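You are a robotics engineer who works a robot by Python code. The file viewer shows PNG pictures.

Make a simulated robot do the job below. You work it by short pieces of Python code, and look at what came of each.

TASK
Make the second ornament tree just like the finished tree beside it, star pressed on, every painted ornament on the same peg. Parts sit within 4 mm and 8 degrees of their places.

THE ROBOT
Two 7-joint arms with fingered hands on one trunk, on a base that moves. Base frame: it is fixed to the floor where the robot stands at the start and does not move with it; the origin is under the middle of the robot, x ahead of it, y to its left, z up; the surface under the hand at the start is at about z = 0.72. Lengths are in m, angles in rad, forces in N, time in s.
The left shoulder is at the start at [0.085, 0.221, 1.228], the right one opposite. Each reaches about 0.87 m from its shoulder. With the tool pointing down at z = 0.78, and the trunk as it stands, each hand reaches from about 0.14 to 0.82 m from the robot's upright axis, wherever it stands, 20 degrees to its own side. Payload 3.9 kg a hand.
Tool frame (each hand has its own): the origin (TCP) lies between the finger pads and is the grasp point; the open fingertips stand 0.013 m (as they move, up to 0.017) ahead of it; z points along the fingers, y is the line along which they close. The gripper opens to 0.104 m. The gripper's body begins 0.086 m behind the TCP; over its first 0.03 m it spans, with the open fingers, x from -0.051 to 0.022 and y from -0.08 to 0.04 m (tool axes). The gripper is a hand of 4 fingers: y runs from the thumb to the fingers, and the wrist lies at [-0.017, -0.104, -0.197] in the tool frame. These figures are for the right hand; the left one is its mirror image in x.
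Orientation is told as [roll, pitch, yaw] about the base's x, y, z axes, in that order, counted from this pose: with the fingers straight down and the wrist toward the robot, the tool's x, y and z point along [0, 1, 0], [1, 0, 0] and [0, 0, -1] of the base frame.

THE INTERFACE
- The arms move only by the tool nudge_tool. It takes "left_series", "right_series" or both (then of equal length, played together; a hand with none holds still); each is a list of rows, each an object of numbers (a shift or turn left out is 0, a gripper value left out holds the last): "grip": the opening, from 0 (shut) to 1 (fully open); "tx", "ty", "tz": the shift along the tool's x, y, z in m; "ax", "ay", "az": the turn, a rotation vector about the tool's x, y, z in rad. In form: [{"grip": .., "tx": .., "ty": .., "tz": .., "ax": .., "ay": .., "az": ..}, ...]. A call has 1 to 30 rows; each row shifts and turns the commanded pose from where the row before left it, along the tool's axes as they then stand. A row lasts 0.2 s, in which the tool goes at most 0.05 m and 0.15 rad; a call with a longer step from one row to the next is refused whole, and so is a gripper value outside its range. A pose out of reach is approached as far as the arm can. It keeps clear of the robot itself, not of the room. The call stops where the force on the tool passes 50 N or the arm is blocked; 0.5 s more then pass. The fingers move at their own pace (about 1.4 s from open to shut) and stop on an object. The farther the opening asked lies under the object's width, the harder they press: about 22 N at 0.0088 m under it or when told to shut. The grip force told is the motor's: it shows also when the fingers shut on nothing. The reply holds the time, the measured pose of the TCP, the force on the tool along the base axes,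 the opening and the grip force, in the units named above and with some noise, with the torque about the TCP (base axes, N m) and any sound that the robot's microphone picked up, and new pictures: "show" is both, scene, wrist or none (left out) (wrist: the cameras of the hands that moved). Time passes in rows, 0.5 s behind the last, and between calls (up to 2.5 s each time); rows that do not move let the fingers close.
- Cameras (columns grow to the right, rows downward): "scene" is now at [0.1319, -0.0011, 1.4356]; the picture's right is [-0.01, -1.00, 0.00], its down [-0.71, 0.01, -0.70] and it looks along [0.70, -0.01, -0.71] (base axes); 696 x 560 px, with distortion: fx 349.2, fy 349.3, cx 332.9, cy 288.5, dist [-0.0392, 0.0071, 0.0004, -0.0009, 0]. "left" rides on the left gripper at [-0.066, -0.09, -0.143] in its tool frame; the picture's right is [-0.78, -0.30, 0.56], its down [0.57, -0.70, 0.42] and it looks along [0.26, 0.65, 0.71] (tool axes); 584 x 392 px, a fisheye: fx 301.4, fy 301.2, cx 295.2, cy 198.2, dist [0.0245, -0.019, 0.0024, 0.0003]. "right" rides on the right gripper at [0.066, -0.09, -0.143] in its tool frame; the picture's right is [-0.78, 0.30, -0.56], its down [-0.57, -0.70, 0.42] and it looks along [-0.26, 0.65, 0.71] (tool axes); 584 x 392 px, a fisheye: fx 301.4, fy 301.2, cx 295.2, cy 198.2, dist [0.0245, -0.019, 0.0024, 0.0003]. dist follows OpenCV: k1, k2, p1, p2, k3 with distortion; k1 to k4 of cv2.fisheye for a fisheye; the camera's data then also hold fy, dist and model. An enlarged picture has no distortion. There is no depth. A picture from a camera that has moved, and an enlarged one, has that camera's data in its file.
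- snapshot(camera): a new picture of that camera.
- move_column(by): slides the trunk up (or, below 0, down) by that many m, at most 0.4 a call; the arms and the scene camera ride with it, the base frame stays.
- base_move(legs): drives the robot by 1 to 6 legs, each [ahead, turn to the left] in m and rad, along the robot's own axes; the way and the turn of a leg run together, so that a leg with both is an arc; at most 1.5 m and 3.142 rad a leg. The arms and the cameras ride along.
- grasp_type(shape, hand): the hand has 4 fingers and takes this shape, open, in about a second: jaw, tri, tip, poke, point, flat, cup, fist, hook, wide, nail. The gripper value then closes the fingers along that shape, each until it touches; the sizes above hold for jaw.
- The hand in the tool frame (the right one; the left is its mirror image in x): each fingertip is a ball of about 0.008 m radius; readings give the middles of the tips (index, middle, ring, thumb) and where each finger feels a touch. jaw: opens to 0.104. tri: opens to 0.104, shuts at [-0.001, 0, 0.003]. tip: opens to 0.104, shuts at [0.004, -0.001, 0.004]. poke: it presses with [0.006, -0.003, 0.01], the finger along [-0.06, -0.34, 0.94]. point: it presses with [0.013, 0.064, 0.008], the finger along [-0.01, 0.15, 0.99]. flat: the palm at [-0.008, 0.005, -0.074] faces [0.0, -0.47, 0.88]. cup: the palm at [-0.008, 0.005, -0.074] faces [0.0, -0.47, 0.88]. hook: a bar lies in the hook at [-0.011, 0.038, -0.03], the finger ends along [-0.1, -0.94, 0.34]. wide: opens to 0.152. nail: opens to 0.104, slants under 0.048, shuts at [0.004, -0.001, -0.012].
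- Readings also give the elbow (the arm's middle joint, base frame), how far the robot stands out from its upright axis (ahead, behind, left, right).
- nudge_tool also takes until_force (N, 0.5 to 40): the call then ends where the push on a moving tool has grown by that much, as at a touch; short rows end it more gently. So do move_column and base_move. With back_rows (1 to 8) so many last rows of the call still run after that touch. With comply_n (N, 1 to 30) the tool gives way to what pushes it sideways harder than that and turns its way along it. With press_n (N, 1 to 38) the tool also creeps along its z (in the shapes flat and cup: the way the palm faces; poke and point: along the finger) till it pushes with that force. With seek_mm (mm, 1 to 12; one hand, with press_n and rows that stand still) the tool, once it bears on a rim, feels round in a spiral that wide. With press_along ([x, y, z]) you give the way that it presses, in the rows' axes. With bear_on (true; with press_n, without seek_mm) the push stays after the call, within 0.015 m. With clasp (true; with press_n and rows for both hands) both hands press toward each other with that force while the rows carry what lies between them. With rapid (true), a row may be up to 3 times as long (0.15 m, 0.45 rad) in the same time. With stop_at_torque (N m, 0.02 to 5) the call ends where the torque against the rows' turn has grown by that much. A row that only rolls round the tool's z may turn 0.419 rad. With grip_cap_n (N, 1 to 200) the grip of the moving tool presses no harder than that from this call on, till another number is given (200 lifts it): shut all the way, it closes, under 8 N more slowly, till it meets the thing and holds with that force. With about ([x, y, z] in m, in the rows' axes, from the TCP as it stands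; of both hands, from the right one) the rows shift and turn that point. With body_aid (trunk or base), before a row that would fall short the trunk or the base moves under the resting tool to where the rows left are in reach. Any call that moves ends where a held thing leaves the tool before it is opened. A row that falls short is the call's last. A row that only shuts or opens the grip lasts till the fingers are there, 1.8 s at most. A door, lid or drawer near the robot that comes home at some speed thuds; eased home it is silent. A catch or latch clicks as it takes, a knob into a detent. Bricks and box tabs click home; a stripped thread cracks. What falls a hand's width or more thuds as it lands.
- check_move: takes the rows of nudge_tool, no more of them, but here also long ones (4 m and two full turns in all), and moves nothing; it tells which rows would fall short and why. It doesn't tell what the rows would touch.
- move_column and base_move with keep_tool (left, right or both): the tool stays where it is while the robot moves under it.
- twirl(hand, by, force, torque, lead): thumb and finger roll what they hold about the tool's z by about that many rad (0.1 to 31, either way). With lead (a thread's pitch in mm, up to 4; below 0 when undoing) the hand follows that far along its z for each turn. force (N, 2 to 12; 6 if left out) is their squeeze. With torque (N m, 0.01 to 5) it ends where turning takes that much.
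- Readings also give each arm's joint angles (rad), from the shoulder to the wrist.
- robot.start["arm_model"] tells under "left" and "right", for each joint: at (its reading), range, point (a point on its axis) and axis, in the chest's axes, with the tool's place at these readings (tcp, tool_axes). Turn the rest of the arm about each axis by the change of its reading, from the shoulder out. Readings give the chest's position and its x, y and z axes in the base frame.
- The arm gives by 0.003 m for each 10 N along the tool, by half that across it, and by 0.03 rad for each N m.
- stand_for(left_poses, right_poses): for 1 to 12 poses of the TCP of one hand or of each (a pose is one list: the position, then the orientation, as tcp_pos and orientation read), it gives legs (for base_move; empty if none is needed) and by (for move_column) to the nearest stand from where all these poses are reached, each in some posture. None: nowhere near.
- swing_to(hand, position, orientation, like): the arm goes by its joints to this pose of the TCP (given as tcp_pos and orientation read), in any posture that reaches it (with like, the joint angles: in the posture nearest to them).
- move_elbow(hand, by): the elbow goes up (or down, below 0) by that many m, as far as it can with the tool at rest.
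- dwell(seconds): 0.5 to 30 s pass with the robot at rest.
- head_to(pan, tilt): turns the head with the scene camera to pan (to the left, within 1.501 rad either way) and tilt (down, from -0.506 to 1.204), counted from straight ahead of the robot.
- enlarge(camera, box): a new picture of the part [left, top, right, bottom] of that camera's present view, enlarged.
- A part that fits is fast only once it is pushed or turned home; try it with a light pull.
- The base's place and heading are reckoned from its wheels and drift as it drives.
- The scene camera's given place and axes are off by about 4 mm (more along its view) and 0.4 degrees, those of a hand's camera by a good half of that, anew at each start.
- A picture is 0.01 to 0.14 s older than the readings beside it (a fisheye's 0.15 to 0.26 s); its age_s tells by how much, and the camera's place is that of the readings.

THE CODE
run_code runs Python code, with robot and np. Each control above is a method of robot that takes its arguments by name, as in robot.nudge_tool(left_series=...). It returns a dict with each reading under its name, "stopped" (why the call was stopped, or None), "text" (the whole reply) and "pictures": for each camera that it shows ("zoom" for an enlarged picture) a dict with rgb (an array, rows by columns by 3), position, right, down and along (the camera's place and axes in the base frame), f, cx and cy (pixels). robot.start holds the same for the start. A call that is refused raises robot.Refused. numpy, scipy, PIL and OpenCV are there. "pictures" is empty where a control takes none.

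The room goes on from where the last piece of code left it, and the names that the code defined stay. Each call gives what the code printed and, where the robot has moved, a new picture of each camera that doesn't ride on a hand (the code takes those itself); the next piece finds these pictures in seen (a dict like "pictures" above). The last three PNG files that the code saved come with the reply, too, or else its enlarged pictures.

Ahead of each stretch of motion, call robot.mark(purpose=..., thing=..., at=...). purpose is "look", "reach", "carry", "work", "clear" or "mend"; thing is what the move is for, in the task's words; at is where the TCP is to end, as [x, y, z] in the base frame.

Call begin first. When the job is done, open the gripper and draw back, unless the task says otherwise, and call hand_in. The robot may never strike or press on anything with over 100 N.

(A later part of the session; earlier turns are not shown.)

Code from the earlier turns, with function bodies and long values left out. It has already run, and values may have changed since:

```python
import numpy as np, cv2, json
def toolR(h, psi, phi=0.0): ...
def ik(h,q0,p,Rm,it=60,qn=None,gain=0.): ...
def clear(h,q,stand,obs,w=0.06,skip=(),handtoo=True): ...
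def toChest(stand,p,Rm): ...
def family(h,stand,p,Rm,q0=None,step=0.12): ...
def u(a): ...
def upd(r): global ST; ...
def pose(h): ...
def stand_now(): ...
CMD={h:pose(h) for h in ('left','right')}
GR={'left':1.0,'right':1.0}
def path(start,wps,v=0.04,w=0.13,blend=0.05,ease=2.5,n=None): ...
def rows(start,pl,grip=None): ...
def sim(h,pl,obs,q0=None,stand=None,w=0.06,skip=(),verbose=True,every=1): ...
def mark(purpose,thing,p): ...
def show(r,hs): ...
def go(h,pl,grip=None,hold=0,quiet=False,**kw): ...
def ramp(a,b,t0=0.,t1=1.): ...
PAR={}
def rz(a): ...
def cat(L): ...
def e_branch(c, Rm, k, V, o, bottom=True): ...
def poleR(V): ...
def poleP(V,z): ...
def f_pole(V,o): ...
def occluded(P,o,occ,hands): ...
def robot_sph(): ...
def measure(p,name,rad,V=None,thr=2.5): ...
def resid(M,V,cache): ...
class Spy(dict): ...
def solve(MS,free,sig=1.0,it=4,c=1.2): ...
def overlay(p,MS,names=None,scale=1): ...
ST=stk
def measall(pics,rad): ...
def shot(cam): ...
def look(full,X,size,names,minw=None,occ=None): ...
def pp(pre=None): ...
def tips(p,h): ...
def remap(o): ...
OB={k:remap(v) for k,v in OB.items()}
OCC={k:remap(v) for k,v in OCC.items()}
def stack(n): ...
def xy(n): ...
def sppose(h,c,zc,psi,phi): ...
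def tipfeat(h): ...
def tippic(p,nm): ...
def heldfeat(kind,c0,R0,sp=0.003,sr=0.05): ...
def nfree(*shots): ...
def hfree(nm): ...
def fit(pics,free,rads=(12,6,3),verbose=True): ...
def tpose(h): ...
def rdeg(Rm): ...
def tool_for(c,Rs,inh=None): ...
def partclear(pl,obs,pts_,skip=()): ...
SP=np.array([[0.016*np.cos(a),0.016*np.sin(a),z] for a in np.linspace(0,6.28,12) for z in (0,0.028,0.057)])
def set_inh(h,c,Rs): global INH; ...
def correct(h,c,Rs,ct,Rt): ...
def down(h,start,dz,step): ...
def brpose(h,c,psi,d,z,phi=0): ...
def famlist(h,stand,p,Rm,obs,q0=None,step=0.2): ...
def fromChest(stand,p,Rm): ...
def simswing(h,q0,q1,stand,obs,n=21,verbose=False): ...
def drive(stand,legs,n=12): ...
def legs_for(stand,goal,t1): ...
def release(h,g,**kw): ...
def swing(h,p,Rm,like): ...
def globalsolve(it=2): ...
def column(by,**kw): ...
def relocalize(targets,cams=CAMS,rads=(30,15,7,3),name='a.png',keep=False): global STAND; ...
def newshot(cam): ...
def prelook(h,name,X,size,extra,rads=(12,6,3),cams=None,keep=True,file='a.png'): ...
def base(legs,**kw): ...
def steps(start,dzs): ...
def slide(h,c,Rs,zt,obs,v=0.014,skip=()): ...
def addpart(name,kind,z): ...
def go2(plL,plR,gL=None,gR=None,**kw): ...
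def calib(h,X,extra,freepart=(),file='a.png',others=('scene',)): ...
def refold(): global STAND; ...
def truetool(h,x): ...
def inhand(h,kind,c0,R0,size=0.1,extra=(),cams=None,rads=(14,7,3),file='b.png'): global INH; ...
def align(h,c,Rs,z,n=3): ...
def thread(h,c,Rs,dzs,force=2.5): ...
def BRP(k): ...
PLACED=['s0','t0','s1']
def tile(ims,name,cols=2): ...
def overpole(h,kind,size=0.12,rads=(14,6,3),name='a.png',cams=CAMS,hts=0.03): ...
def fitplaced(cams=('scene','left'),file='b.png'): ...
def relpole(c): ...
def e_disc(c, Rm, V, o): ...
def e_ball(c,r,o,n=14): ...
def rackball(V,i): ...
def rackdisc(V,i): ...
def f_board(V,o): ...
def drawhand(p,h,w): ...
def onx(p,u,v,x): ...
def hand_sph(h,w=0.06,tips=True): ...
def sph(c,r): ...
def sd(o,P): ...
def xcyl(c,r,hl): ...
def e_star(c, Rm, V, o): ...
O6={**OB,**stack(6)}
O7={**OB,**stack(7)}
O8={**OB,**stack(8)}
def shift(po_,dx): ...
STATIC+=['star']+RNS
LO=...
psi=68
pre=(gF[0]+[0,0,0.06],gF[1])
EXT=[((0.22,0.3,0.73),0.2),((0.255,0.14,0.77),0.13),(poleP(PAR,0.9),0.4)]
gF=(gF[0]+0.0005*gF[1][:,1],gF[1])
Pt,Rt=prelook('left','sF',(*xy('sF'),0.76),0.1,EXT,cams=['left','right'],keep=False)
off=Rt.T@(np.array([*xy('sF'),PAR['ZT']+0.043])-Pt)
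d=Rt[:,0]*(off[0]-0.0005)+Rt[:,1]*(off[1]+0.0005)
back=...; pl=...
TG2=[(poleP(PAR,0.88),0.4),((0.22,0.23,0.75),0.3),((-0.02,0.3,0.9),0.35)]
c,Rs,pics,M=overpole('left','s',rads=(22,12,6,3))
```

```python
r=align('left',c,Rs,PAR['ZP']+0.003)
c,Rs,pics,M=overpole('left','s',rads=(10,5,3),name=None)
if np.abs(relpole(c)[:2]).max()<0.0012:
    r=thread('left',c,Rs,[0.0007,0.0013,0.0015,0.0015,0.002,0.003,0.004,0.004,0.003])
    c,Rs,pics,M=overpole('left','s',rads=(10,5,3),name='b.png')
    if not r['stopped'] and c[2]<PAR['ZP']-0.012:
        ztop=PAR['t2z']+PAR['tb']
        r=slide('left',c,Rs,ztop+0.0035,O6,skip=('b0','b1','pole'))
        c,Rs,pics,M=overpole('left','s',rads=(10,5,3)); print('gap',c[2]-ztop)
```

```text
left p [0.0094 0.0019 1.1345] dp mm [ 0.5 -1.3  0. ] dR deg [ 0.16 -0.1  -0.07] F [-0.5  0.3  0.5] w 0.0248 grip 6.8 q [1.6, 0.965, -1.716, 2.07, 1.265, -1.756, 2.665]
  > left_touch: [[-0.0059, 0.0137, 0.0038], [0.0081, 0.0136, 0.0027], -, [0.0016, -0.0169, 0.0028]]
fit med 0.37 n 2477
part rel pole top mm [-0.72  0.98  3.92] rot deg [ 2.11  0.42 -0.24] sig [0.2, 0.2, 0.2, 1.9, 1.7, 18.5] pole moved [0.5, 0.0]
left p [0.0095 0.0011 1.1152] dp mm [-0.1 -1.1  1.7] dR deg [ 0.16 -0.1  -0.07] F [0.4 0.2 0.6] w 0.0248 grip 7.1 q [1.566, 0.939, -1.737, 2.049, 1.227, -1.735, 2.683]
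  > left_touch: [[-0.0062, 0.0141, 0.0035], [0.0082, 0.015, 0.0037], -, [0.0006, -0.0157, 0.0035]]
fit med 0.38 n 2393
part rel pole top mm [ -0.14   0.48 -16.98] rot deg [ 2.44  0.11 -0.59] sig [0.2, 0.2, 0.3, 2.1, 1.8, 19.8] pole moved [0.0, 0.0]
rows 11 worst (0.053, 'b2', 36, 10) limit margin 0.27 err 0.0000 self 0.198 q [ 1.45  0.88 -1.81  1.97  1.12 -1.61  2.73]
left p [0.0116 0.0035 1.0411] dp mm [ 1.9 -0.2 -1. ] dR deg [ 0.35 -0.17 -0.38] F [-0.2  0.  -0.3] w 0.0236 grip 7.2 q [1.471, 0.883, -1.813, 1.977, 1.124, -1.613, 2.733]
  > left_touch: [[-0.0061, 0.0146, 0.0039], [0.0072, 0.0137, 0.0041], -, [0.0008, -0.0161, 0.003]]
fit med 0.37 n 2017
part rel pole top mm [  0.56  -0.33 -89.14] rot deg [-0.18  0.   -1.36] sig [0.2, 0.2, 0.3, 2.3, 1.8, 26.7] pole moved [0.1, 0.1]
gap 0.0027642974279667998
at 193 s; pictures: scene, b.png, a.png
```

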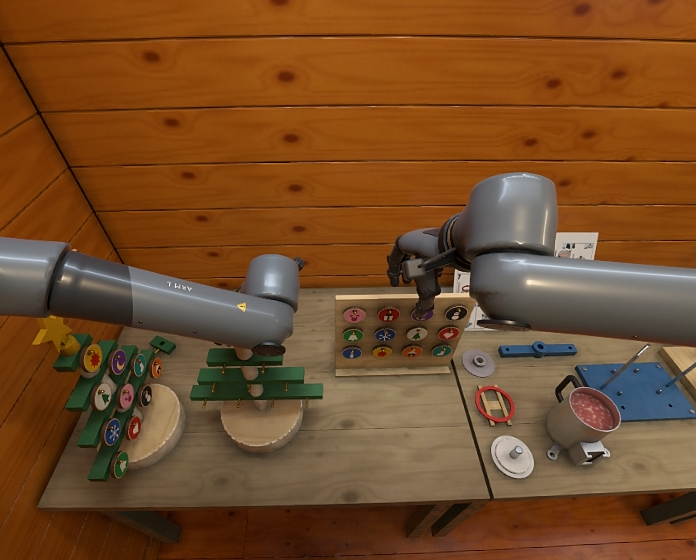

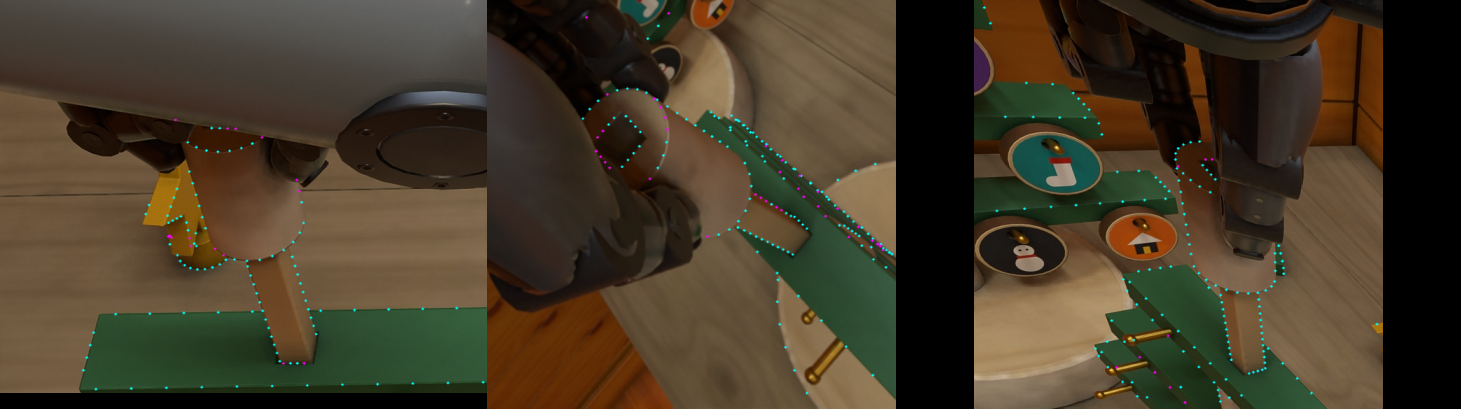

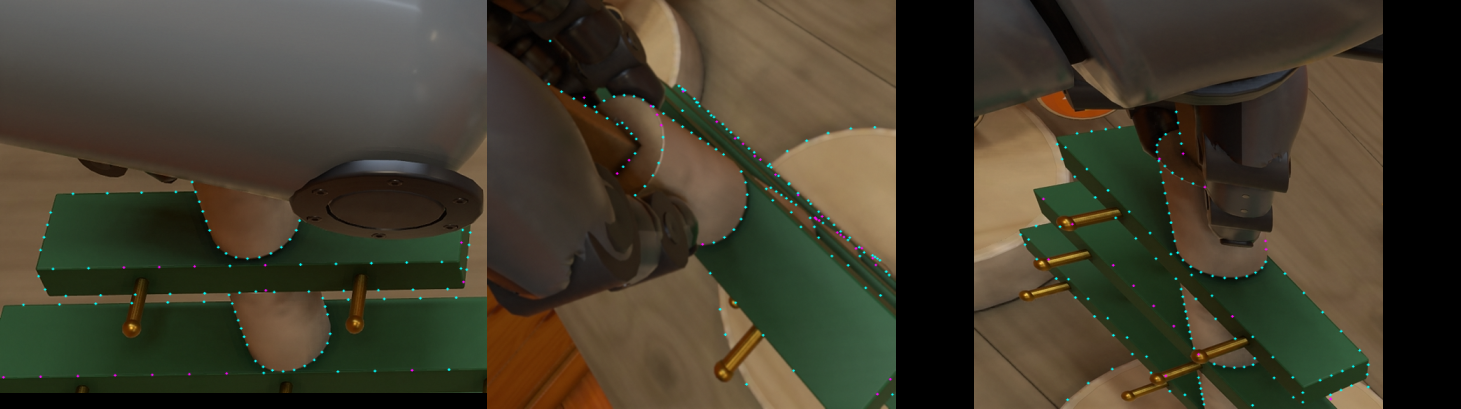

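```python
r=go('left',steps(CMD['left'],[0.0012,0.001,0.001,0.0008]),until_force=1.5)
PS=stand_now(); CS=[-0.30,PS[1]-0.0016,PS[2],PS[3]]; back=CS[0]-PS[0]
p0,R0_=CMD['left']
for ph in (-10.5,):
  gb=(np.array([*xy('b1'),PAR['ZT']+0.0158]),toolR('left',np.degrees(PAR['b1a'])+90,ph))
  for yy in (0.2,0.1):
    rb=(np.array([0.23-back,yy,1.16]),gb[1])
    q=sim('left',path(CMD['left'],[(p0+[0,0,0.09],R0_,0.03),rb]),O7,skip=('table','pole','s3'),w=0.06)
    print(min(clear('left',q,[PS[0]+d_,*PS[1:]],O7,0.09) for d_ in np.linspace(0,back,10)))
    for wp in ((0.235,0.24,0.9),(0.25,0.26,0.85)):
        q2=sim('left',path(shift(rb,back),[(np.array(wp),gb[1],0.06),(gb[0]+[0,0,0.04],gb[1],0.015),gb]),{**O7,'lstar':LO['lstar'],'l2':LO['lstar2']},q,CS,skip=('table',),w=0.088)
  for q in family('left',CS,*gb,q2,0.25):
    if -2.6<q[2]<-1.3: print(np.round(q,2),clear('left',q,CS,O7,0.088,skip=('table',)),clear('left',q,CS,{'s':OB['mstar']},0.088))
```

```text
STOPPED: stopped in row 4 (left hand): the force on the tool changed by as much as was asked; the commanded pose now lies on the row's line, as far along as the tool got
left p [0.011  0.0028 1.0399] dp mm [0. 0. 0.] dR deg [0. 0. 0.] F [-0.8 -0.2  0.6] w 0.0236 grip 7.3 q [1.466, 0.878, -1.815, 1.972, 1.119, -1.611, 2.735]
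  > left_touch: [[-0.0064, 0.0152, 0.0037], [0.0082, 0.0142, 0.0046], -, [0.001, -0.0153, 0.0031]]
rows 10 worst (0.033, 'mstar', 36, 9) limit margin 0.28 err 0.0000 self 0.198 q [ 1.61  1.47 -1.82  2.11  1.16 -1.59  2.05]
(0.023, 'mstar', 36)
rows 14 worst (0.018, 'mstar', 10, 10) limit margin 0.41 err 0.0000 self 0.174 q [ 0.8   0.67 -2.05  0.74  0.93 -0.72  2.14]
rows 14 worst (0.02, 'mstar', 10, 11) limit margin 0.41 err 0.0000 self 0.174 q [ 0.8   0.67 -2.05  0.74  0.93 -0.72  2.14]
rows 8 worst (0.057, 'b2', 36, 0) limit margin 0.27 err 0.0000 self 0.198 q [ 1.64  1.23 -1.75  2.11  1.28 -1.71  2.24]
(0.093, 'pole', 39)
rows 15 worst (0.019, 'mstar', 10, 11) limit margin 0.31 err 0.0000 self 0.174 q [ 0.8   0.67 -2.06  0.74  0.93 -0.72  2.15]
rows 15 worst (0.021, 'mstar', 10, 12) limit margin 0.31 err 0.0000 self 0.174 q [ 0.8   0.67 -2.06  0.74  0.93 -0.72  2.14]
[ 0.96  0.57 -2.55  0.78  1.25 -0.57  2.29] (0.038, 'mo1', 20) (0.063, 's', 7)
[ 0.93  0.6  -2.43  0.77  1.17 -0.61  2.27] (0.038, 'mo1', 18) (0.056, 's', 7)
[ 0.87  0.64 -2.25  0.76  1.05 -0.67  2.21] (0.039, 'mo1', 18) (0.045, 's', 7)
[ 0.8   0.67 -2.06  0.74  0.93 -0.72  2.14] (0.036, 'mo3', 10) (0.038, 's', 7)
[ 0.73  0.68 -1.87  0.72  0.82 -0.77  2.08] (0.024, 'mo3', 10) (0.033, 's', 10)
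[ 0.66  0.67 -1.67  0.69  0.7  -0.8   2.01] (0.014, 'mo3', 10) (0.031, 's', 10)
[ 0.6   0.65 -1.48  0.66  0.58 -0.83  1.93] (0.008, 'mo3', 10) (0.031, 's', 4)
at 194 s; pictures: scene
```

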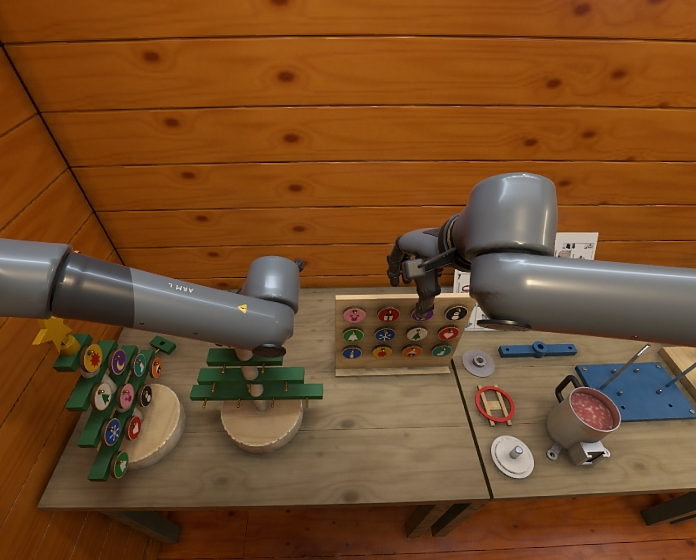

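```python
gb=(np.array([*xy('b1'),PAR['ZT']+0.0158]),toolR('left',np.degrees(PAR['b1a'])+90,-10.5))
qb,e=ik('left',[0.92,0.61,-2.40,0.77,1.15,-0.62,2.26],*toChest(CS,*gb))
rb=(np.array([0.23-back,0.12,1.18]),gb[1]); wp=(np.array([0.245,0.25,0.88]),gb[1],0.06)
qr=sim('left',path(gb,[(gb[0]+[0,0,0.04],gb[1],0.015),wp,shift(rb,back)]),O7,qb,CS,skip=('table',),w=0.088)
mark('clear','fourth spacer',p0+[0,0,0.085])
release('left',0.5)
pl=path(CMD['left'],[(CMD['left'][0]+[0,0,0.085],CMD['left'][1])],v=0.03,ease=2)
r=go('left',pl,grip=ramp(0.5,0.85,0,1))
simswing('left',ST['left_joint angles'],qr,stand_now(),O7,6,True)
```

```text
rows 15 worst (0.038, 'mo1', 20, 0) limit margin 0.13 err 0.0000 self 0.178 q [ 2.12  1.18 -2.26  2.12  1.45 -1.45  2.23]
left p [0.0111 0.0028 1.0395] dp mm [ 0.1  0.  -0.4] dR deg [0. 0. 0.] F [-0.   0.2  1. ] w 0.0514 grip 0.1 q [1.466, 0.878, -1.815, 1.972, 1.119, -1.611, 2.735]
  > left_mean force: [0.06, 0.02, 0.35]
  > right_mean force: [0.08, -0.24, -0.1]
left p [0.0111 0.0042 1.1262] dp mm [0.  1.5 1.3] dR deg [-0.  0.  0.] F [ 0.3  0.4 -0.6] w 0.0886 grip 0.1 q [1.587, 0.991, -1.712, 2.08, 1.255, -1.716, 2.669]
0.0 [0.0101 0.0036 1.1259] (0.069, 'pole', 30)
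0.2 [0.0119 0.0261 1.1345] (0.065, 'pole', 39)
0.4 [0.0126 0.0501 1.1447] (0.069, 'pole', 39)
0.6 [0.012  0.0746 1.1561] (0.081, 'pole', 39)
0.8 [0.0097 0.0986 1.1683] (0.099, 'pole', 39)
1.0 [0.0057 0.1216 1.1805] (0.1, 'mstar', 36)
swing worst (0.065, 'pole', 39, np.float64(0.2)) self 0.186
at 197 s; pictures: scene
```

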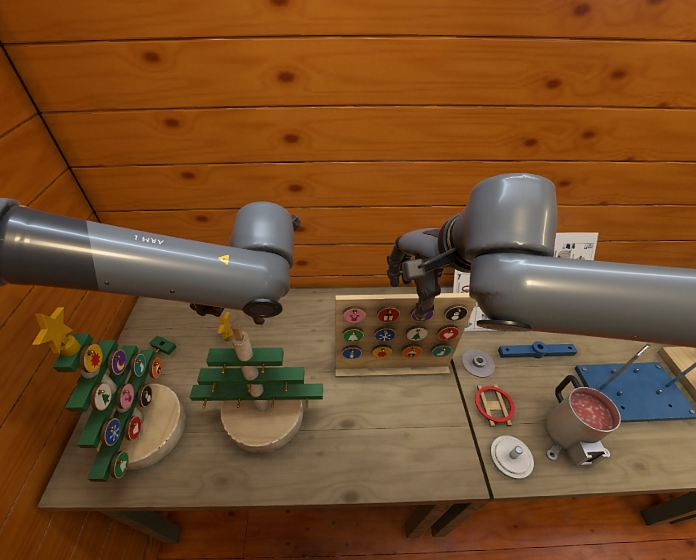

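```python
fr_=addpart('s3','s',PAR['t2z']+PAR['tb']); PLACED.append('s3'); fitplaced(('scene','right'))
mark('reach','one-peg branch',gb[0])
r=swing('left',*rb,qr)
r=base([[back,0]]); print(ST['chest axes'])
TG=[(poleP(PAR,0.9),0.4),((0.22,0.23,0.75),0.3),((-0.02,0.3,0.9),0.35)]
pics,M=relocalize(TG,name='a.png')
wq=(gb[0]+[0.005,-0.02,0.06],gb[1])
pl=path(CMD['left'],[wp,wq],ease=4,v=0.032); q=sim('left',pl,{**O7,'lstar':LO['lstar'],'l2':LO['lstar2']},skip=('table',),w=0.088,verbose=2,every=2)
q=sim('left',path(wq,[(gb[0]+[0,0,0.03],gb[1]),gb],v=0.01),O7,q,skip=('table',),w=0.088)
print(robot.check_move(left_series=rows(CMD['left'],pl+[(gb[0],gb[1],1)]))['text'].split('\n')[0])
```

```text
fit med 0.26 n 1529
s0x=8.5 s0y=3.2 s0z=770.3 s0a=-0.64d t0x=8.3 t0y=3.4 t0z=825.9 t0a=-0.58d s1x=7.4 s1y=3.8 s1z=844.3 s1a=-0.82d t1x=7.7 t1y=4.0 t1z=899.7 t1a=-0.55d s2x=7.9 s2y=3.8 s2z=918.2 s2a=-0.40d t2x=8.0 t2y=3.8 t2z=973.9 t2a=-0.68d s3x=8.5 s3y=3.1 s3z=991.1 s3a=-0.53d
left p [0.0046 0.1216 1.1798] dp mm [-1.   1.6 -0.2] dR deg [-0.06  0.01 -0.19] F [ 0.9 -0.2  0.5] w 0.0887 grip 0.0 q [2.059, 1.208, -2.192, 2.128, 1.428, -1.492, 2.229]
left p [0.2302 0.1185 1.1795] dp mm [0. 0. 0.] dR deg [0. 0. 0.] F [ 0.2 -0.8 -0.1] w 0.0887 grip 0.1 q [2.058, 1.206, -2.19, 2.126, 1.426, -1.494, 2.231]
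right p [ 0.1884 -0.2889  1.2067] dp mm [0. 0. 0.] dR deg [0. 0. 0.] F [-0.   0.5  0.1] w 0.0528 grip 0.0 q [1.084, 1.443, -1.08, 2.492, 0.972, -1.166, 1.189]
[-0.3002 -0.1602 -0.0062  1.375 ]
[[0.9669, -0.2551, -0.0006], [0.2551, 0.9669, 0.0], [0.0006, -0.0002, 1.0]]
fit med 0.32 n 1072
drift [np.float64(1.0), np.float64(0.7), np.float64(-0.1)] [array([ 0.6, -0.7,  0.5, -2. ,  0.5, -0.2]), array([ 0.7,  0.9,  1.8, -1.4, -0.2,  2.1]), array([-0.2,  0.2, -0. , -0.9, -0.3,  0.8])]
stand [-0.2992 -0.1594 -0.0063  1.375 ]
0 [0.2314 0.1208 1.176 ] [ 2.05  1.2  -2.19  2.12  1.42 -1.49  2.23] (0.178, 'wallB', 26) 0.0
2 [0.2327 0.1331 1.1478] [ 1.99  1.19 -2.23  2.1   1.36 -1.43  2.25] (0.176, 'wallB', 26) 0.0
4 [0.2351 0.1562 1.0949] [ 1.89  1.17 -2.28  2.05  1.25 -1.34  2.29] (0.174, 'wallB', 26) 0.0
6 [0.2377 0.1808 1.0385] [ 1.77  1.12 -2.33  1.96  1.16 -1.23  2.33] (0.162, 'pole', 20) 0.0
8 [0.2403 0.2054 0.9821] [ 1.63  1.06 -2.36  1.84  1.08 -1.13  2.37] (0.143, 'pole', 20) 0.0
10 [0.2428 0.2301 0.9257] [ 1.5   0.99 -2.37  1.68  1.03 -1.03  2.39] (0.117, 'l2', 39) 0.0
12 [0.2414 0.2583 0.871 ] [ 1.35  0.91 -2.38  1.5   1.   -0.92  2.4 ] (0.078, 'l2', 39) 0.0
14 [0.2338 0.2898 0.8233] [ 1.22  0.85 -2.39  1.31  0.98 -0.82  2.4 ] (0.071, 'mstar', 10) 0.0
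16 [0.2289 0.3073 0.7984] [ 1.14  0.81 -2.39  1.2   0.98 -0.76  2.39] (0.056, 'mstar', 10) 0.0
rows 18 worst (0.054, 'mstar', 10, 17) limit margin 0.18 err 0.0000 self 0.189 q [ 1.13  0.8  -2.39  1.18  0.99 -0.75  2.39]
rows 10 worst (0.038, 'mo1', 18, 8) limit margin 0.18 err 0.0000 self 0.173 q [ 0.9   0.61 -2.37  0.77  1.12 -0.63  2.25]
every row is in reach
at 201 s; pictures: scene, b.png, a.png
```

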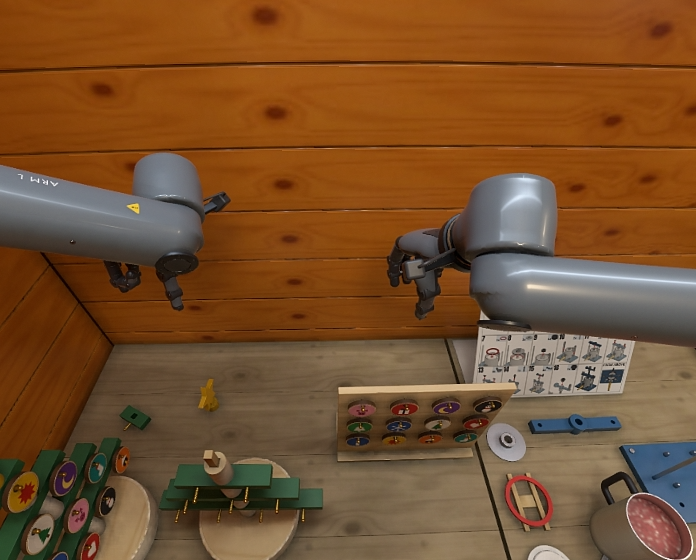

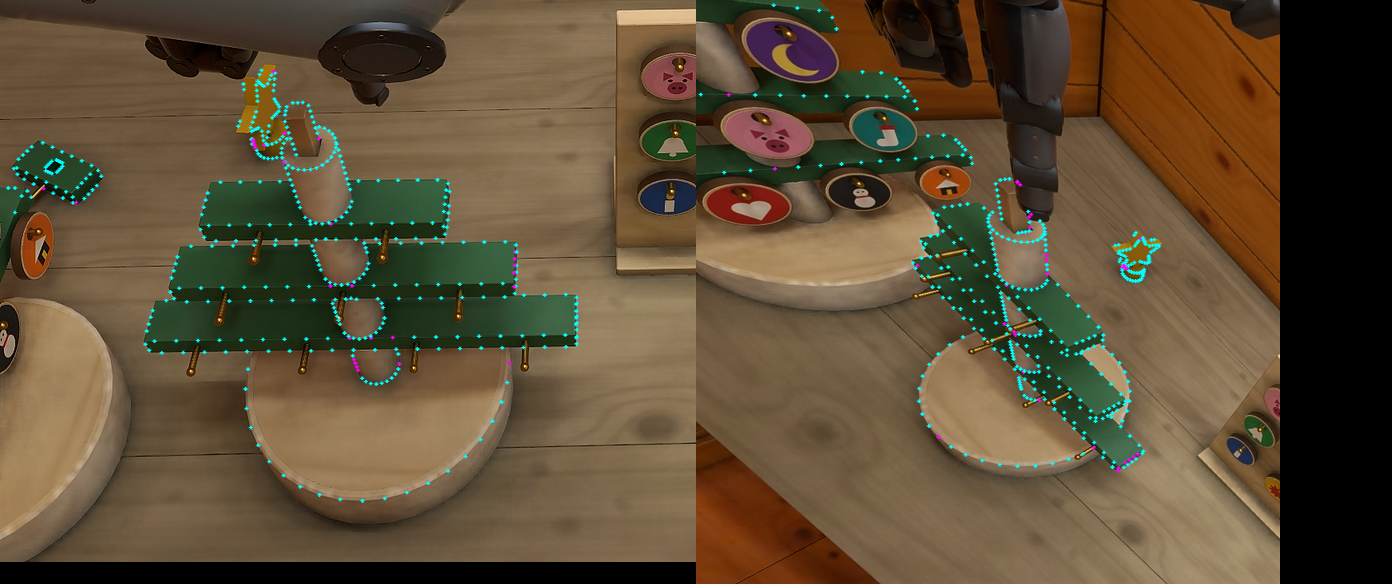

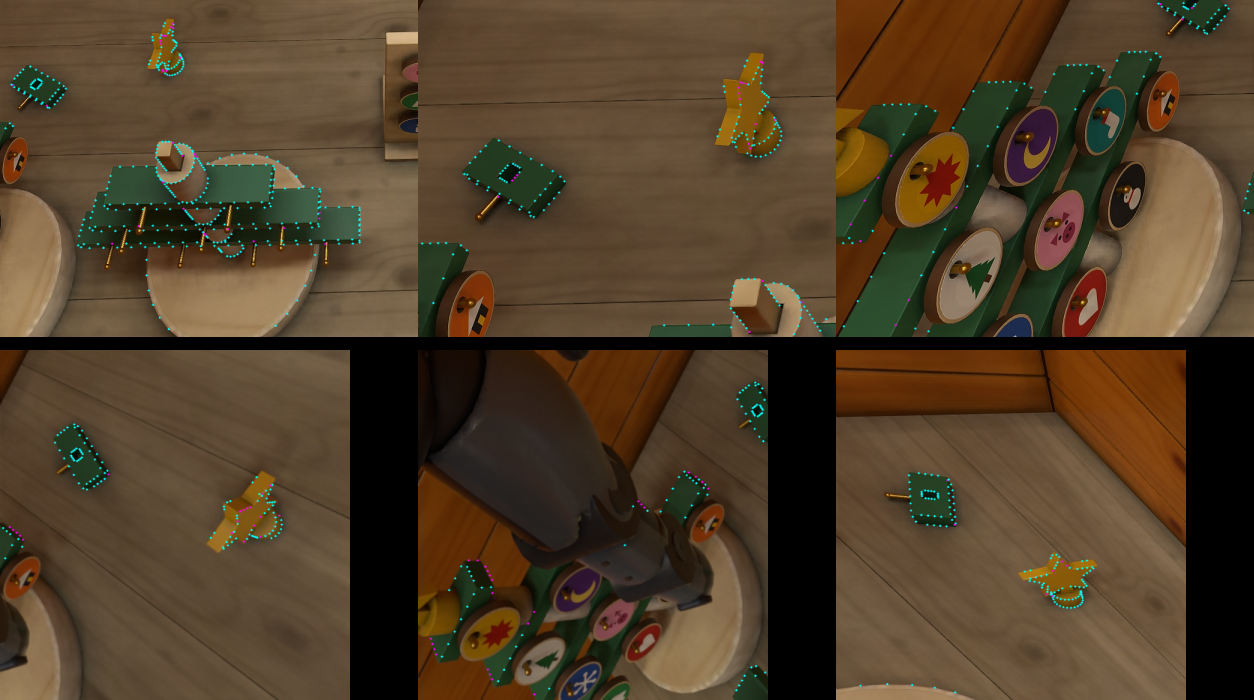

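```python
import inspect
names=['go','release','path','sim','prelook','inhand','overpole','align','thread','slide','addpart','relocalize','tool_for','correct','set_inh','relpole','heldfeat','base','column','mark','stand_now','toolR','discR','brpose','steps','ramp','partclear','BRP','shot','look','fit','overlay','tile','fitplaced','upd','pose','rows','swing','stack','shift']
print(stand_now(), pose('left'), CMD['left'])
print(wp,wq,gb,back)
```

```text
go (h, pl, grip=None, hold=0, quiet=False, **kw)
release (h, g, **kw)
path (start, wps, v=0.04, w=0.13, blend=0.05, ease=2.5, n=None)
sim (h, pl, obs, q0=None, stand=None, w=0.06, skip=(), verbose=True, every=1)
inhand (h, kind, c0, R0, size=0.1, extra=(), cams=None, rads=(14, 7, 3), file='b.png')
overpole (h, kind, size=0.12, rads=(14, 6, 3), name='a.png', cams=['scene', 'left', 'right'], hts=0.03)
align (h, c, Rs, z, n=3)
thread (h, c, Rs, dzs, force=2.5)
slide (h, c, Rs, zt, obs, v=0.014, skip=())
addpart (name, kind, z)
relocalize (targets, cams=['scene', 'left', 'right'], rads=(30, 15, 7, 3), name='a.png', keep=False)
tool_for (c, Rs, inh=None)
correct (h, c, Rs, ct, Rt)
set_inh (h, c, Rs)
relpole (c)
heldfeat (kind, c0, R0, sp=0.003, sr=0.05)
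base (legs, **kw)
column (by, **kw)
mark (purpose, thing, p)
stand_now ()
toolR (h, psi, phi=0.0)
discR (h, rho)
brpose (h, c, psi, d, z, phi=0)
steps (start, dzs)
ramp (a, b, t0=0.0, t1=1.0)
partclear (pl, obs, pts_, skip=())
BRP (k)
shot (cam)
look (full, X, size, names, minw=None, occ=None)
fit (pics, free, rads=(12, 6, 3), verbose=True)
overlay (p, MS, names=None, scale=1)
tile (ims, name, cols=2)
fitplaced (cams=('scene', 'left'), file='b.png')
upd (r)
pose (h)
rows (start, pl, grip=None)
swing (h, p, Rm, like)
stack (n)
shift (po_, dx)
[np.float64(-0.2991951078929266), np.float64(-0.15943343660083995), np.float64(-0.006250629963468016), np.float64(1.375)] (array([0.2312, 0.1192, 1.1795]), array([[-0.8766,  0.453 , -0.1622],
       [ 0.445 ,  0.8915,  0.0846],
       [ 0.183 ,  0.002 , -0.9831]])) (array([0.2312, 0.1192, 1.1795]), array([[-0.8766,  0.453 , -0.1622],
       [ 0.445 ,  0.8915,  0.0846],
       [ 0.183 ,  0.002 , -0.9831]]))
(array([0.245, 0.25 , 0.88 ]), array([[-0.8758,  0.4545, -0.1623],
       [ 0.4469,  0.8908,  0.0828],
       [ 0.1822,  0.    , -0.9833]]), 0.06) (array([0.2283, 0.3095, 0.7953]), array([[-0.8758,  0.4545, -0.1623],
       [ 0.4469,  0.8908,  0.0828],
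       [ 0.1822,  0.    , -0.9833]])) (array([0.2233, 0.3295, 0.7353]), array([[-0.8758,  0.4545, -0.1623],
       [ 0.4469,  0.8908,  0.0828],
       [ 0.1822,  0.    , -0.9833]])) 0.22440537376423214
at 201 s; pictures: none, as the robot has not moved
```

```python
print(EXT); print(LO); print({k:O8[k] for k in ['s0','b0','s1','b1','s2','b2','s3','b3']})
pl=path(CMD['left'],[wp,wq],ease=4,v=0.032)
OO=dict(O7); OO.update(LO) if isinstance(LO,dict) else None
sim('left',pl,OO)
print(ST['left_width'],GR)
```

```text
[((0.22, 0.3, 0.73), 0.2), ((0.255, 0.14, 0.77), 0.13), (array([0.0074, 0.0034, 0.9   ]), 0.4)]
{'lstar': ('b', array([0.2556, 0.1397, 0.7775]), array([0.006, 0.039, 0.016]), np.float64(1.4439689712663546)), 'lstar2': ('b', array([0.2556, 0.1397, 0.7695]), array([0.016, 0.016, 0.05 ]), np.float64(1.4439689712663546)), 'lb1': ('b', array([0.2233, 0.3295, 0.7285]), array([0.016, 0.036, 0.009]), np.float64(-0.471775436559235))}
{'s0': ('c', array([0.0066, 0.0026, 0.7976]), array([0.0153, 0.0284]), 0), 'b0': ('b', array([-0.0046,  0.0026,  0.8347]), array([0.0271, 0.1528, 0.0087]), np.float64(0.0)), 's1': ('c', array([0.0066, 0.0026, 0.8717]), array([0.0153, 0.0284]), 0), 'b1': ('b', array([-0.0046,  0.0026,  0.9088]), array([0.0271, 0.1134, 0.0087]), np.float64(0.0)), 's2': ('c', array([0.0066, 0.0026, 0.9458]), array([0.0153, 0.0284]), 0), 'b2': ('b', array([-0.0046,  0.0026,  0.9829]), array([0.0271, 0.0751, 0.0087]), np.float64(0.0)), 's3': ('c', array([0.0066, 0.0026, 1.0199]), array([0.0153, 0.0284]), 0), 'b3': ('b', array([-0.0046,  0.0026,  1.057 ]), array([0.0271, 0.0358, 0.0087]), np.float64(0.0))}
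rows 18 worst (0.054, 'mstar', 10, 17) limit margin 0.18 err 0.0000 self 0.189 q [ 1.13  0.8  -2.39  1.18  0.99 -0.75  2.39]
0.0887 {'left': 0.85, 'right': 0.5}
at 201 s; pictures: none, as the robot has not moved
```

```python
mark('reach','one-peg branch',gb[0])
go('left',pl)
Pt,Rt=prelook('left','b1',(0.2237,0.3295,0.73),0.16,EXT)
pp(['b1'])
```

```text
left p [0.2267 0.3105 0.7977] dp mm [-1.5  1.   2.4] dR deg [ 0.17 -0.04  0.1 ] F [-0.4 -0.1 -0.8] w 0.0887 grip 0.0 q [1.0, 0.885, -2.122, 1.182, 0.853, -0.862, 2.285]
fit med 0.33 n 594
   left [-0.8  2.6 -0.5 -2.4 -0.5  0.6]
   scene [ 0.5  1.1 -0.8 -0.7  0.2  0.3]
true tool - cmd mm [-4.6  0.   2.4] [0.13 0.07 0.18]
b1x=223.3 b1y=329.5 b1a=-27.03d
at 205 s; pictures: scene, a.png
```

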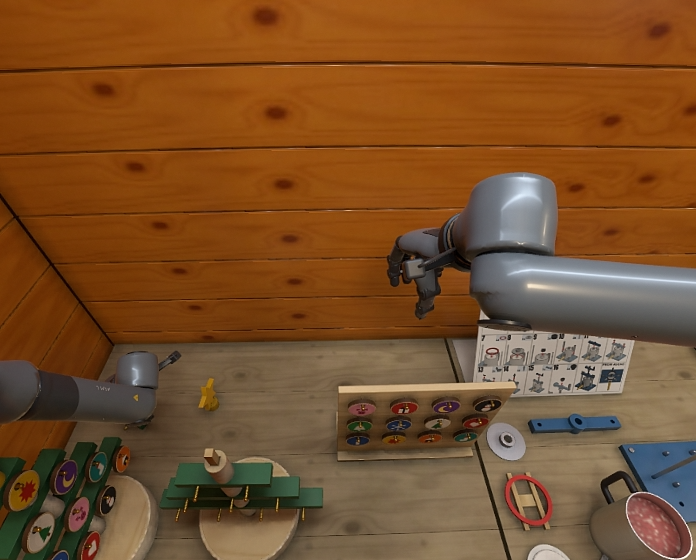

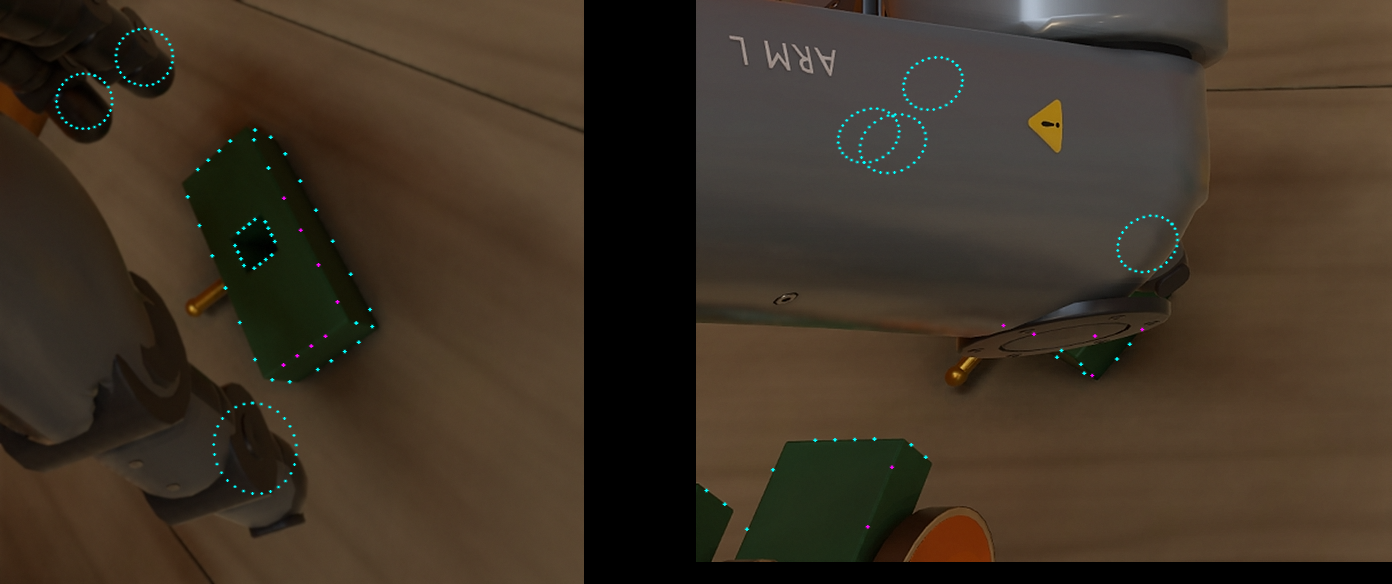

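```python
CMD['left']=(Pt,Rt)
pl=path(CMD['left'],[(gb[0]+[0,0,0.028],gb[1],0.02),gb],v=0.012,ease=3)
sim('left',pl,OO,skip=('table','lb1'),w=0.09)
r=go('left',pl,until_force=4)
sh=shot('left'); p=look(sh,(0.2237,0.3295,0.73),0.15,STATIC); tile([tips(p,'left')],'a.png',1)
print(ST['left_fingertips'])
```

```text
rows 9 worst (0.023, 'mstar', 10, 2) limit margin 0.44 err 0.0000 self 0.174 q [ 0.83  0.66 -2.12  0.75  0.97 -0.71  2.17]
left p [0.2268 0.3296 0.7332] dp mm [ 3.5  0.1 -2.1] dR deg [ 0.12 -0.01  0.1 ] F [-0.4 -0.8 -0.3] w 0.0887 grip 0.0 q [0.808, 0.644, -2.089, 0.714, 0.97, -0.709, 2.136]
[[-0.0113, 0.0519, 0.0044], [0.011, 0.0523, 0.0044], [0.0304, -0.0066, -0.0543], [-0.0005, -0.0525, 0.0026]]
at 208 s; pictures: scene, a.png
```

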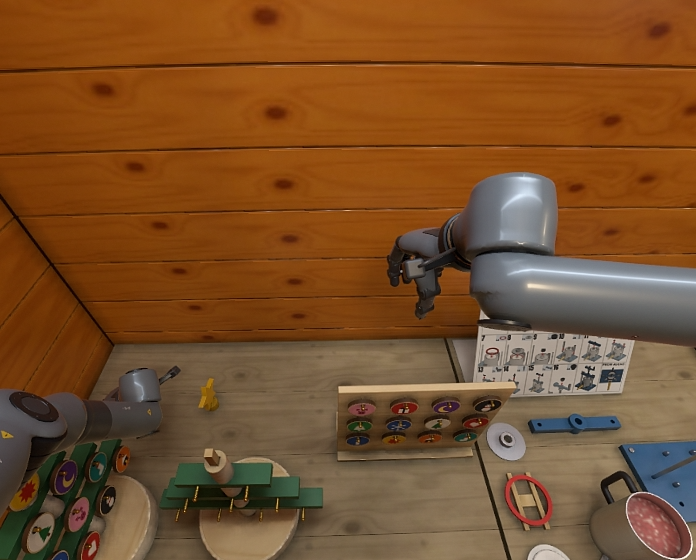

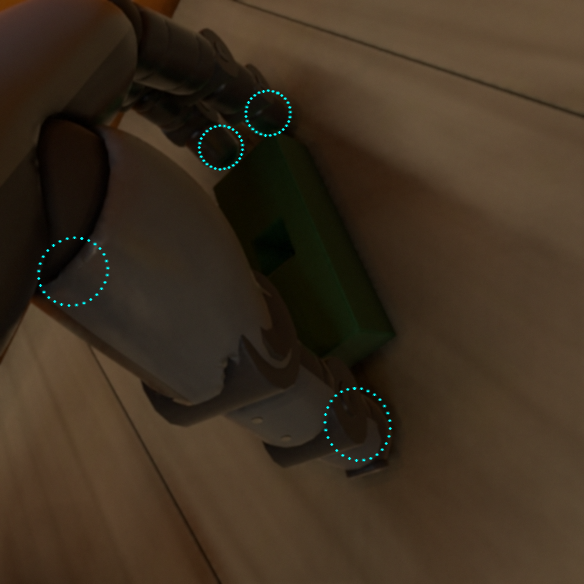

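```python
Pt,Rt=prelook('left','b1',(0.2237,0.3295,0.73),0.15,EXT,keep=False)
print(Pt,PAR['ZT']); 
for ft in ST['left_fingertips']: print(Pt+Rt@ft, rz(PAR['b1a']).T@(Pt+Rt@ft-[PAR['b1x'],PAR['b1y'],PAR['ZT']]))
```

```text
fit med 0.30 n 535
   left [-1.2  1.6 -0.6 -1.2 -0.8  0.2]
   scene [ 0.8  0.9 -0.5 -0.8 -0.  -0.3]
true tool - cmd mm [ 1.3 -0.2 -1.3] [0.13 0.05 0.15]
[0.2246 0.3293 0.734 ] 0.7195029666596645
[0.2572 0.3709 0.7276] [0.0114 0.0523 0.0081]
[0.2378 0.3812 0.7318] [-0.0105  0.0527  0.0122]
[0.2038 0.3323 0.7929] [-0.0186 -0.0064  0.0734]
[0.2008 0.2824 0.7312] [ 0.0014 -0.0521  0.0117]
at 208 s; pictures: a.png
```

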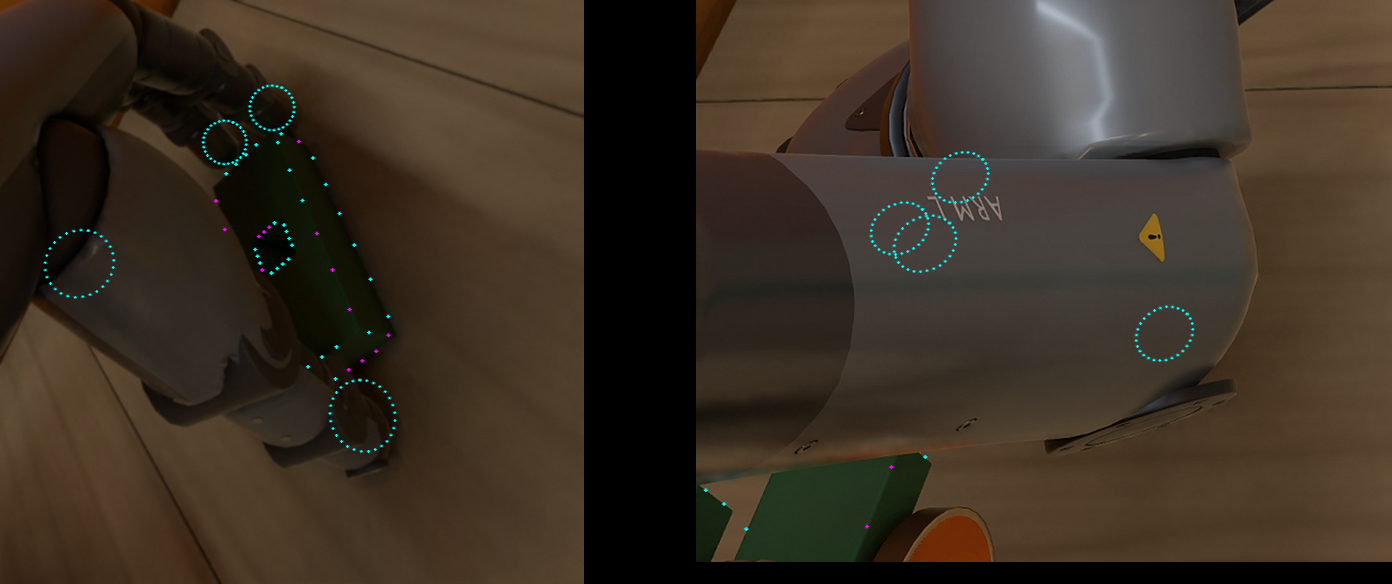

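```python
tg=(CMD['left'][0]+[-0.0005,0,0.0012],CMD['left'][1],1)
rs=rows(CMD['left'],[tg],0.8)+[{'grip':0.0}]
r=upd(robot.nudge_tool(left_series=rs,grip_cap_n=16)); CMD['left']=tg[:2]; GR['left']=0; show(r,['left'])
STATIC.remove('b1'); OCC.pop('b1',None)
c0=np.array([PAR['b1x'],PAR['b1y'],PAR['ZT']+PAR['tb']/2]); R0=rz(PAR['b1a'])
cmd0=CMD['left']
c,Rs=inhand('left',3,c0,R0,0.14,EXT)
print(c,rdeg(Rs), np.round((CMD['left'][0]-cmd0[0])*1000,1))
```

```text
left p [0.2266 0.3295 0.7346] dp mm [ 3.8  0.  -1.9] dR deg [ 0.12 -0.14  0.1 ] F [ 0.6  0.1 -0.1] w 0.0742 grip 0.0 q [0.812, 0.648, -2.089, 0.723, 0.965, -0.712, 2.143]
  > left_touch: [[-0.0108, 0.0323, 0.0045], -, -, [0.0, -0.0404, 0.002]]
fit med 0.28 n 481
moved [-0.3 -1.5 -1. ] [1.07 0.3  0.92]
INH [ 1.2 -3.1  7.5]
[0.223  0.328  0.7274] [  0.98   0.54 -26.11] [ 3.8  0.1 -1.9]
at 210 s; pictures: scene, b.png
```

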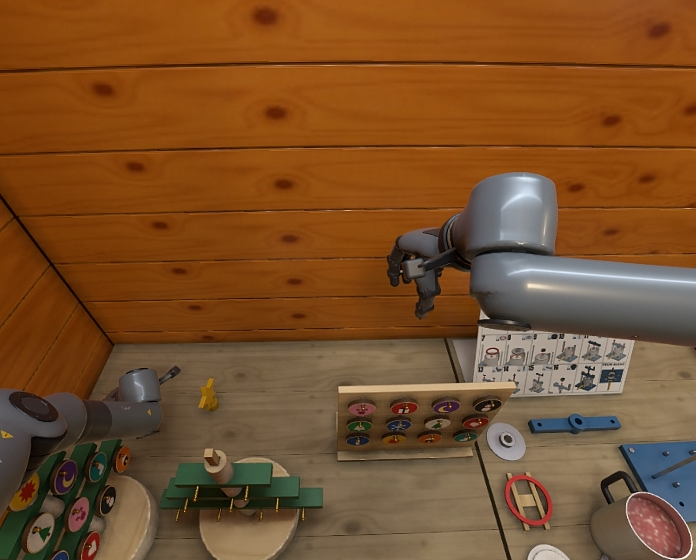

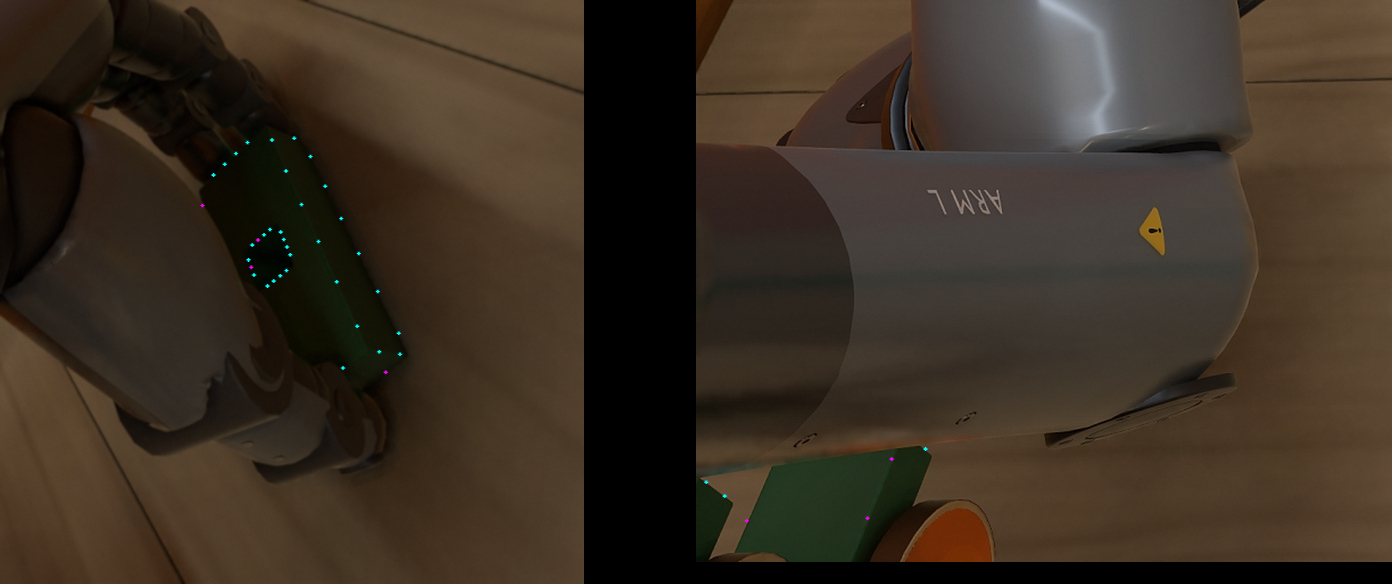

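```python
print(r['text'])
r=upd(robot.dwell(seconds=0.5)); show(r,['left']); print(ST['left_fingertips'])
```

```text
clock: 209.9
left_tcp_pos: [0.9345, 0.44, 0.7346]
left_orientation: [0.182, -0.003, 0.849]
left_wrist_force: [0.6, -0.1, -0.1]
left_torque: [0.0, 0.0, -0.02]
left_width: 0.0742
left_finger_force: 0.0
left_shape: tri
left_fingertips: [[-0.0094, 0.0397, 0.0034], [0.0109, 0.0421, 0.0044], [0.0304, -0.0066, -0.0543], [-0.0008, -0.0478, 0.0027]]
left_touch: [[-0.0108, 0.0323, 0.0045], -, -, [0.0, -0.0404, 0.002]]
left_joint angles: [0.812, 0.648, -2.089, 0.723, 0.965, -0.712, 2.143]
left_elbow: [0.6589, 0.3662, 1.2076]
right_tcp_pos: [0.7439, -0.1484, 1.2079]
right_orientation: [0.002, 0.003, 0.007]
right_wrist_force: [-0.8, 0.0, -0.4]
right_torque: [0.0, -0.01, -0.01]
right_width: 0.0528
right_finger_force: 0.0
right_shape: tri
right_fingertips: [[0.0106, 0.0346, 0.0034], [-0.0115, 0.0344, 0.0044], [-0.0303, -0.0074, -0.0539], [0.0002, -0.0345, 0.0025]]
right_joint angles: [1.086, 1.443, -1.08, 2.492, 0.974, -1.166, 1.189]
right_elbow: [0.3949, -0.4215, 1.4052]
left joints allow a turn about the tool's z of: [1.222, -0.175]
trunk travel left (down, up): [-0.827, 0.113]
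robot x, y, heading: [0.3015, 0.0947, -0.257]
stands out: [0.58, 0.235, 0.563, 0.542]
chest position: [0.3021, 0.0985, 1.3739]
chest axes: [[0.9669, -0.2551, -0.0002], [0.2551, 0.9669, 0.0], [0.0002, 0.0, 1.0]]
head pan, tilt: [-0.014, 0.796]
left p [0.2265 0.3293 0.7346] dp mm [-0.1 -0.3 -0. ] dR deg [-0.  0.  0.] F [0.7 0.1 0.5] w 0.0717 grip 15.3 q [0.812, 0.648, -2.089, 0.723, 0.965, -0.712, 2.143]
  > left_mean force: [-0.13, -0.22, 0.02]
  > left_touch: [[-0.0097, 0.0335, 0.0043], [0.0109, 0.033, 0.004], -, [-0.0001, -0.0392, 0.0038]]
  > right_mean force: [-0.19, 0.1, 0.11]
[[-0.0094, 0.0397, 0.0034], [0.0113, 0.0387, 0.0034], [0.0299, -0.0082, -0.0558], [0.0006, -0.0447, 0.0045]]
at 210 s; pictures: scene
```

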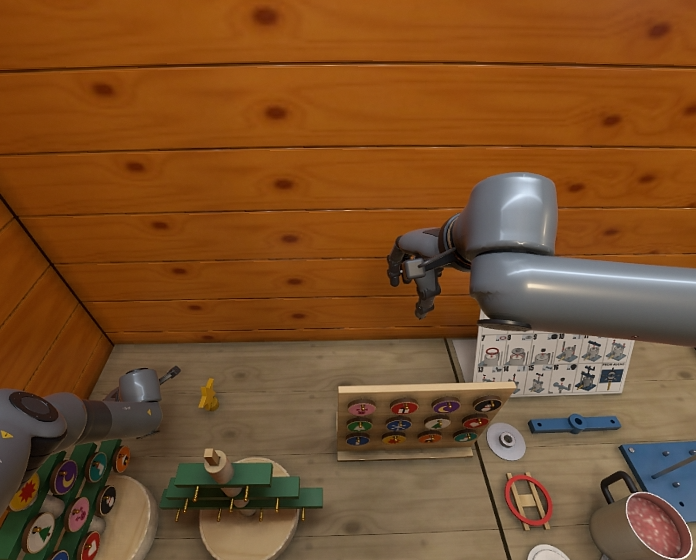

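```python
c,Rs=inhand('left',3,c0,R0,0.14,EXT); print(c,rdeg(Rs))
top=tool_for(poleP(PAR,PAR['ZP']+0.009+0.03),poleR(PAR))
print(top)
S0=CMD['left']; up=shift(top,back)
w1=(S0[0]+[0,0,0.08],S0[1],0.05); w2=(S0[0]+[0,-0.1,0.36],S0[1],0.1)
pl=path(S0,[w1,w2,up],ease=4,v=0.036)
OO2=dict(O7); OO2.update({k:v for k,v in LO.items() if k!='lb1'})
q=sim('left',pl,OO2,skip=('table',),w=0.072,verbose=2,every=3); print(partclear(pl[2:],OO2,BRP(3),skip=('table',)))
print(robot.check_move(left_series=rows(S0,pl))['text'])
st=stand_now(); st2=[st[0]-back,st[1]+back*0.006,st[2],st[3]]
for f in (0,0.25,.5,.75,1): print(clear('left',q,[st[0]-back*f,st[1],st[2],st[3]],OO2,0.072), clear('right',np.array(ST['right_joint angles']),[st[0]-back*f,st[1],st[2],st[3]],OO2,0.06))
low=tool_for(poleP(PAR,1.048+0.009),poleR(PAR)); sim('left',path(top,[low],v=0.014),OO2,q0=q,stand=st2,w=0.09,skip=('pole',))
```

```text
fit med 0.28 n 478
moved [-1.1 -2.2 -1.3] [ 0.48 -0.08  0.66]
INH [ 1.5 -3.9  8. ]
[0.2222 0.3273 0.7271] [  0.49   0.03 -26.37]
(array([0.011 , 0.0072, 1.1303]), array([[-0.9837,  0.0169, -0.1788],
       [ 0.0176,  0.9998, -0.0022],
       [ 0.1787, -0.0053, -0.9839]]))
0 [0.2266 0.3294 0.739 ] [ 0.82  0.66 -2.09  0.75  0.95 -0.72  2.15] (0.038, 'mstar', 7) 0.0
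3 [0.2266 0.3274 0.8032] [ 0.99  0.92 -2.09  1.18  0.84 -0.85  2.25] (0.016, 'mstar', 10) 0.0
6 [0.2266 0.2983 0.9017] [ 1.2   1.17 -2.08  1.6   0.83 -1.05  2.24] (0.057, 'mstar', 13) 0.0
9 [0.2266 0.2637 0.9987] [ 1.38  1.33 -2.04  1.88  0.91 -1.24  2.18] (0.11, 'mstar', 14) 0.0
12 [0.2278 0.2051 1.0813] [ 1.54  1.35 -1.95  2.03  1.09 -1.48  2.2 ] (0.151, 'wallL', 7) 0.0
15 [0.2314 0.1088 1.114 ] [ 1.61  1.13 -1.83  1.98  1.37 -1.69  2.45] (0.147, 'wallB', 26) 0.0
18 [0.2347 0.0241 1.1276] [ 1.64  0.89 -1.72  1.82  1.59 -1.82  2.67] (0.125, 'wallB', 26) 0.0
rows 21 worst (0.016, 'mstar', 10, 3) limit margin 0.17 err 0.0000 self 0.175 q [ 1.64  0.84 -1.7   1.78  1.63 -1.84  2.71]
(0.0457, 'mb0', 2)
every row is in reach
left fingertips at the last pose, as now bent (base frame): [[0.881, 0.163, 1.126], [0.861, 0.168, 1.13], [0.841, 0.127, 1.192], [0.848, 0.084, 1.128]]
(0.121, 'wallB', 26) (0.197, 'rack', 39)
(0.15, 'pole', 36) (0.194, 'rack', 30)
(0.106, 'pole', 36) (0.192, 'rack', 36)
(0.076, 'pole', 36) (0.199, 'rack', 36)
(0.066, 'pole', 39) (0.221, 'rack', 36)
rows 8 worst (0.04, 's3', 39, 7) limit margin 0.17 err 0.0000 self 0.189 q [ 1.55  0.77 -1.76  1.71  1.55 -1.75  2.73]
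at 210 s; pictures: scene, b.png
```

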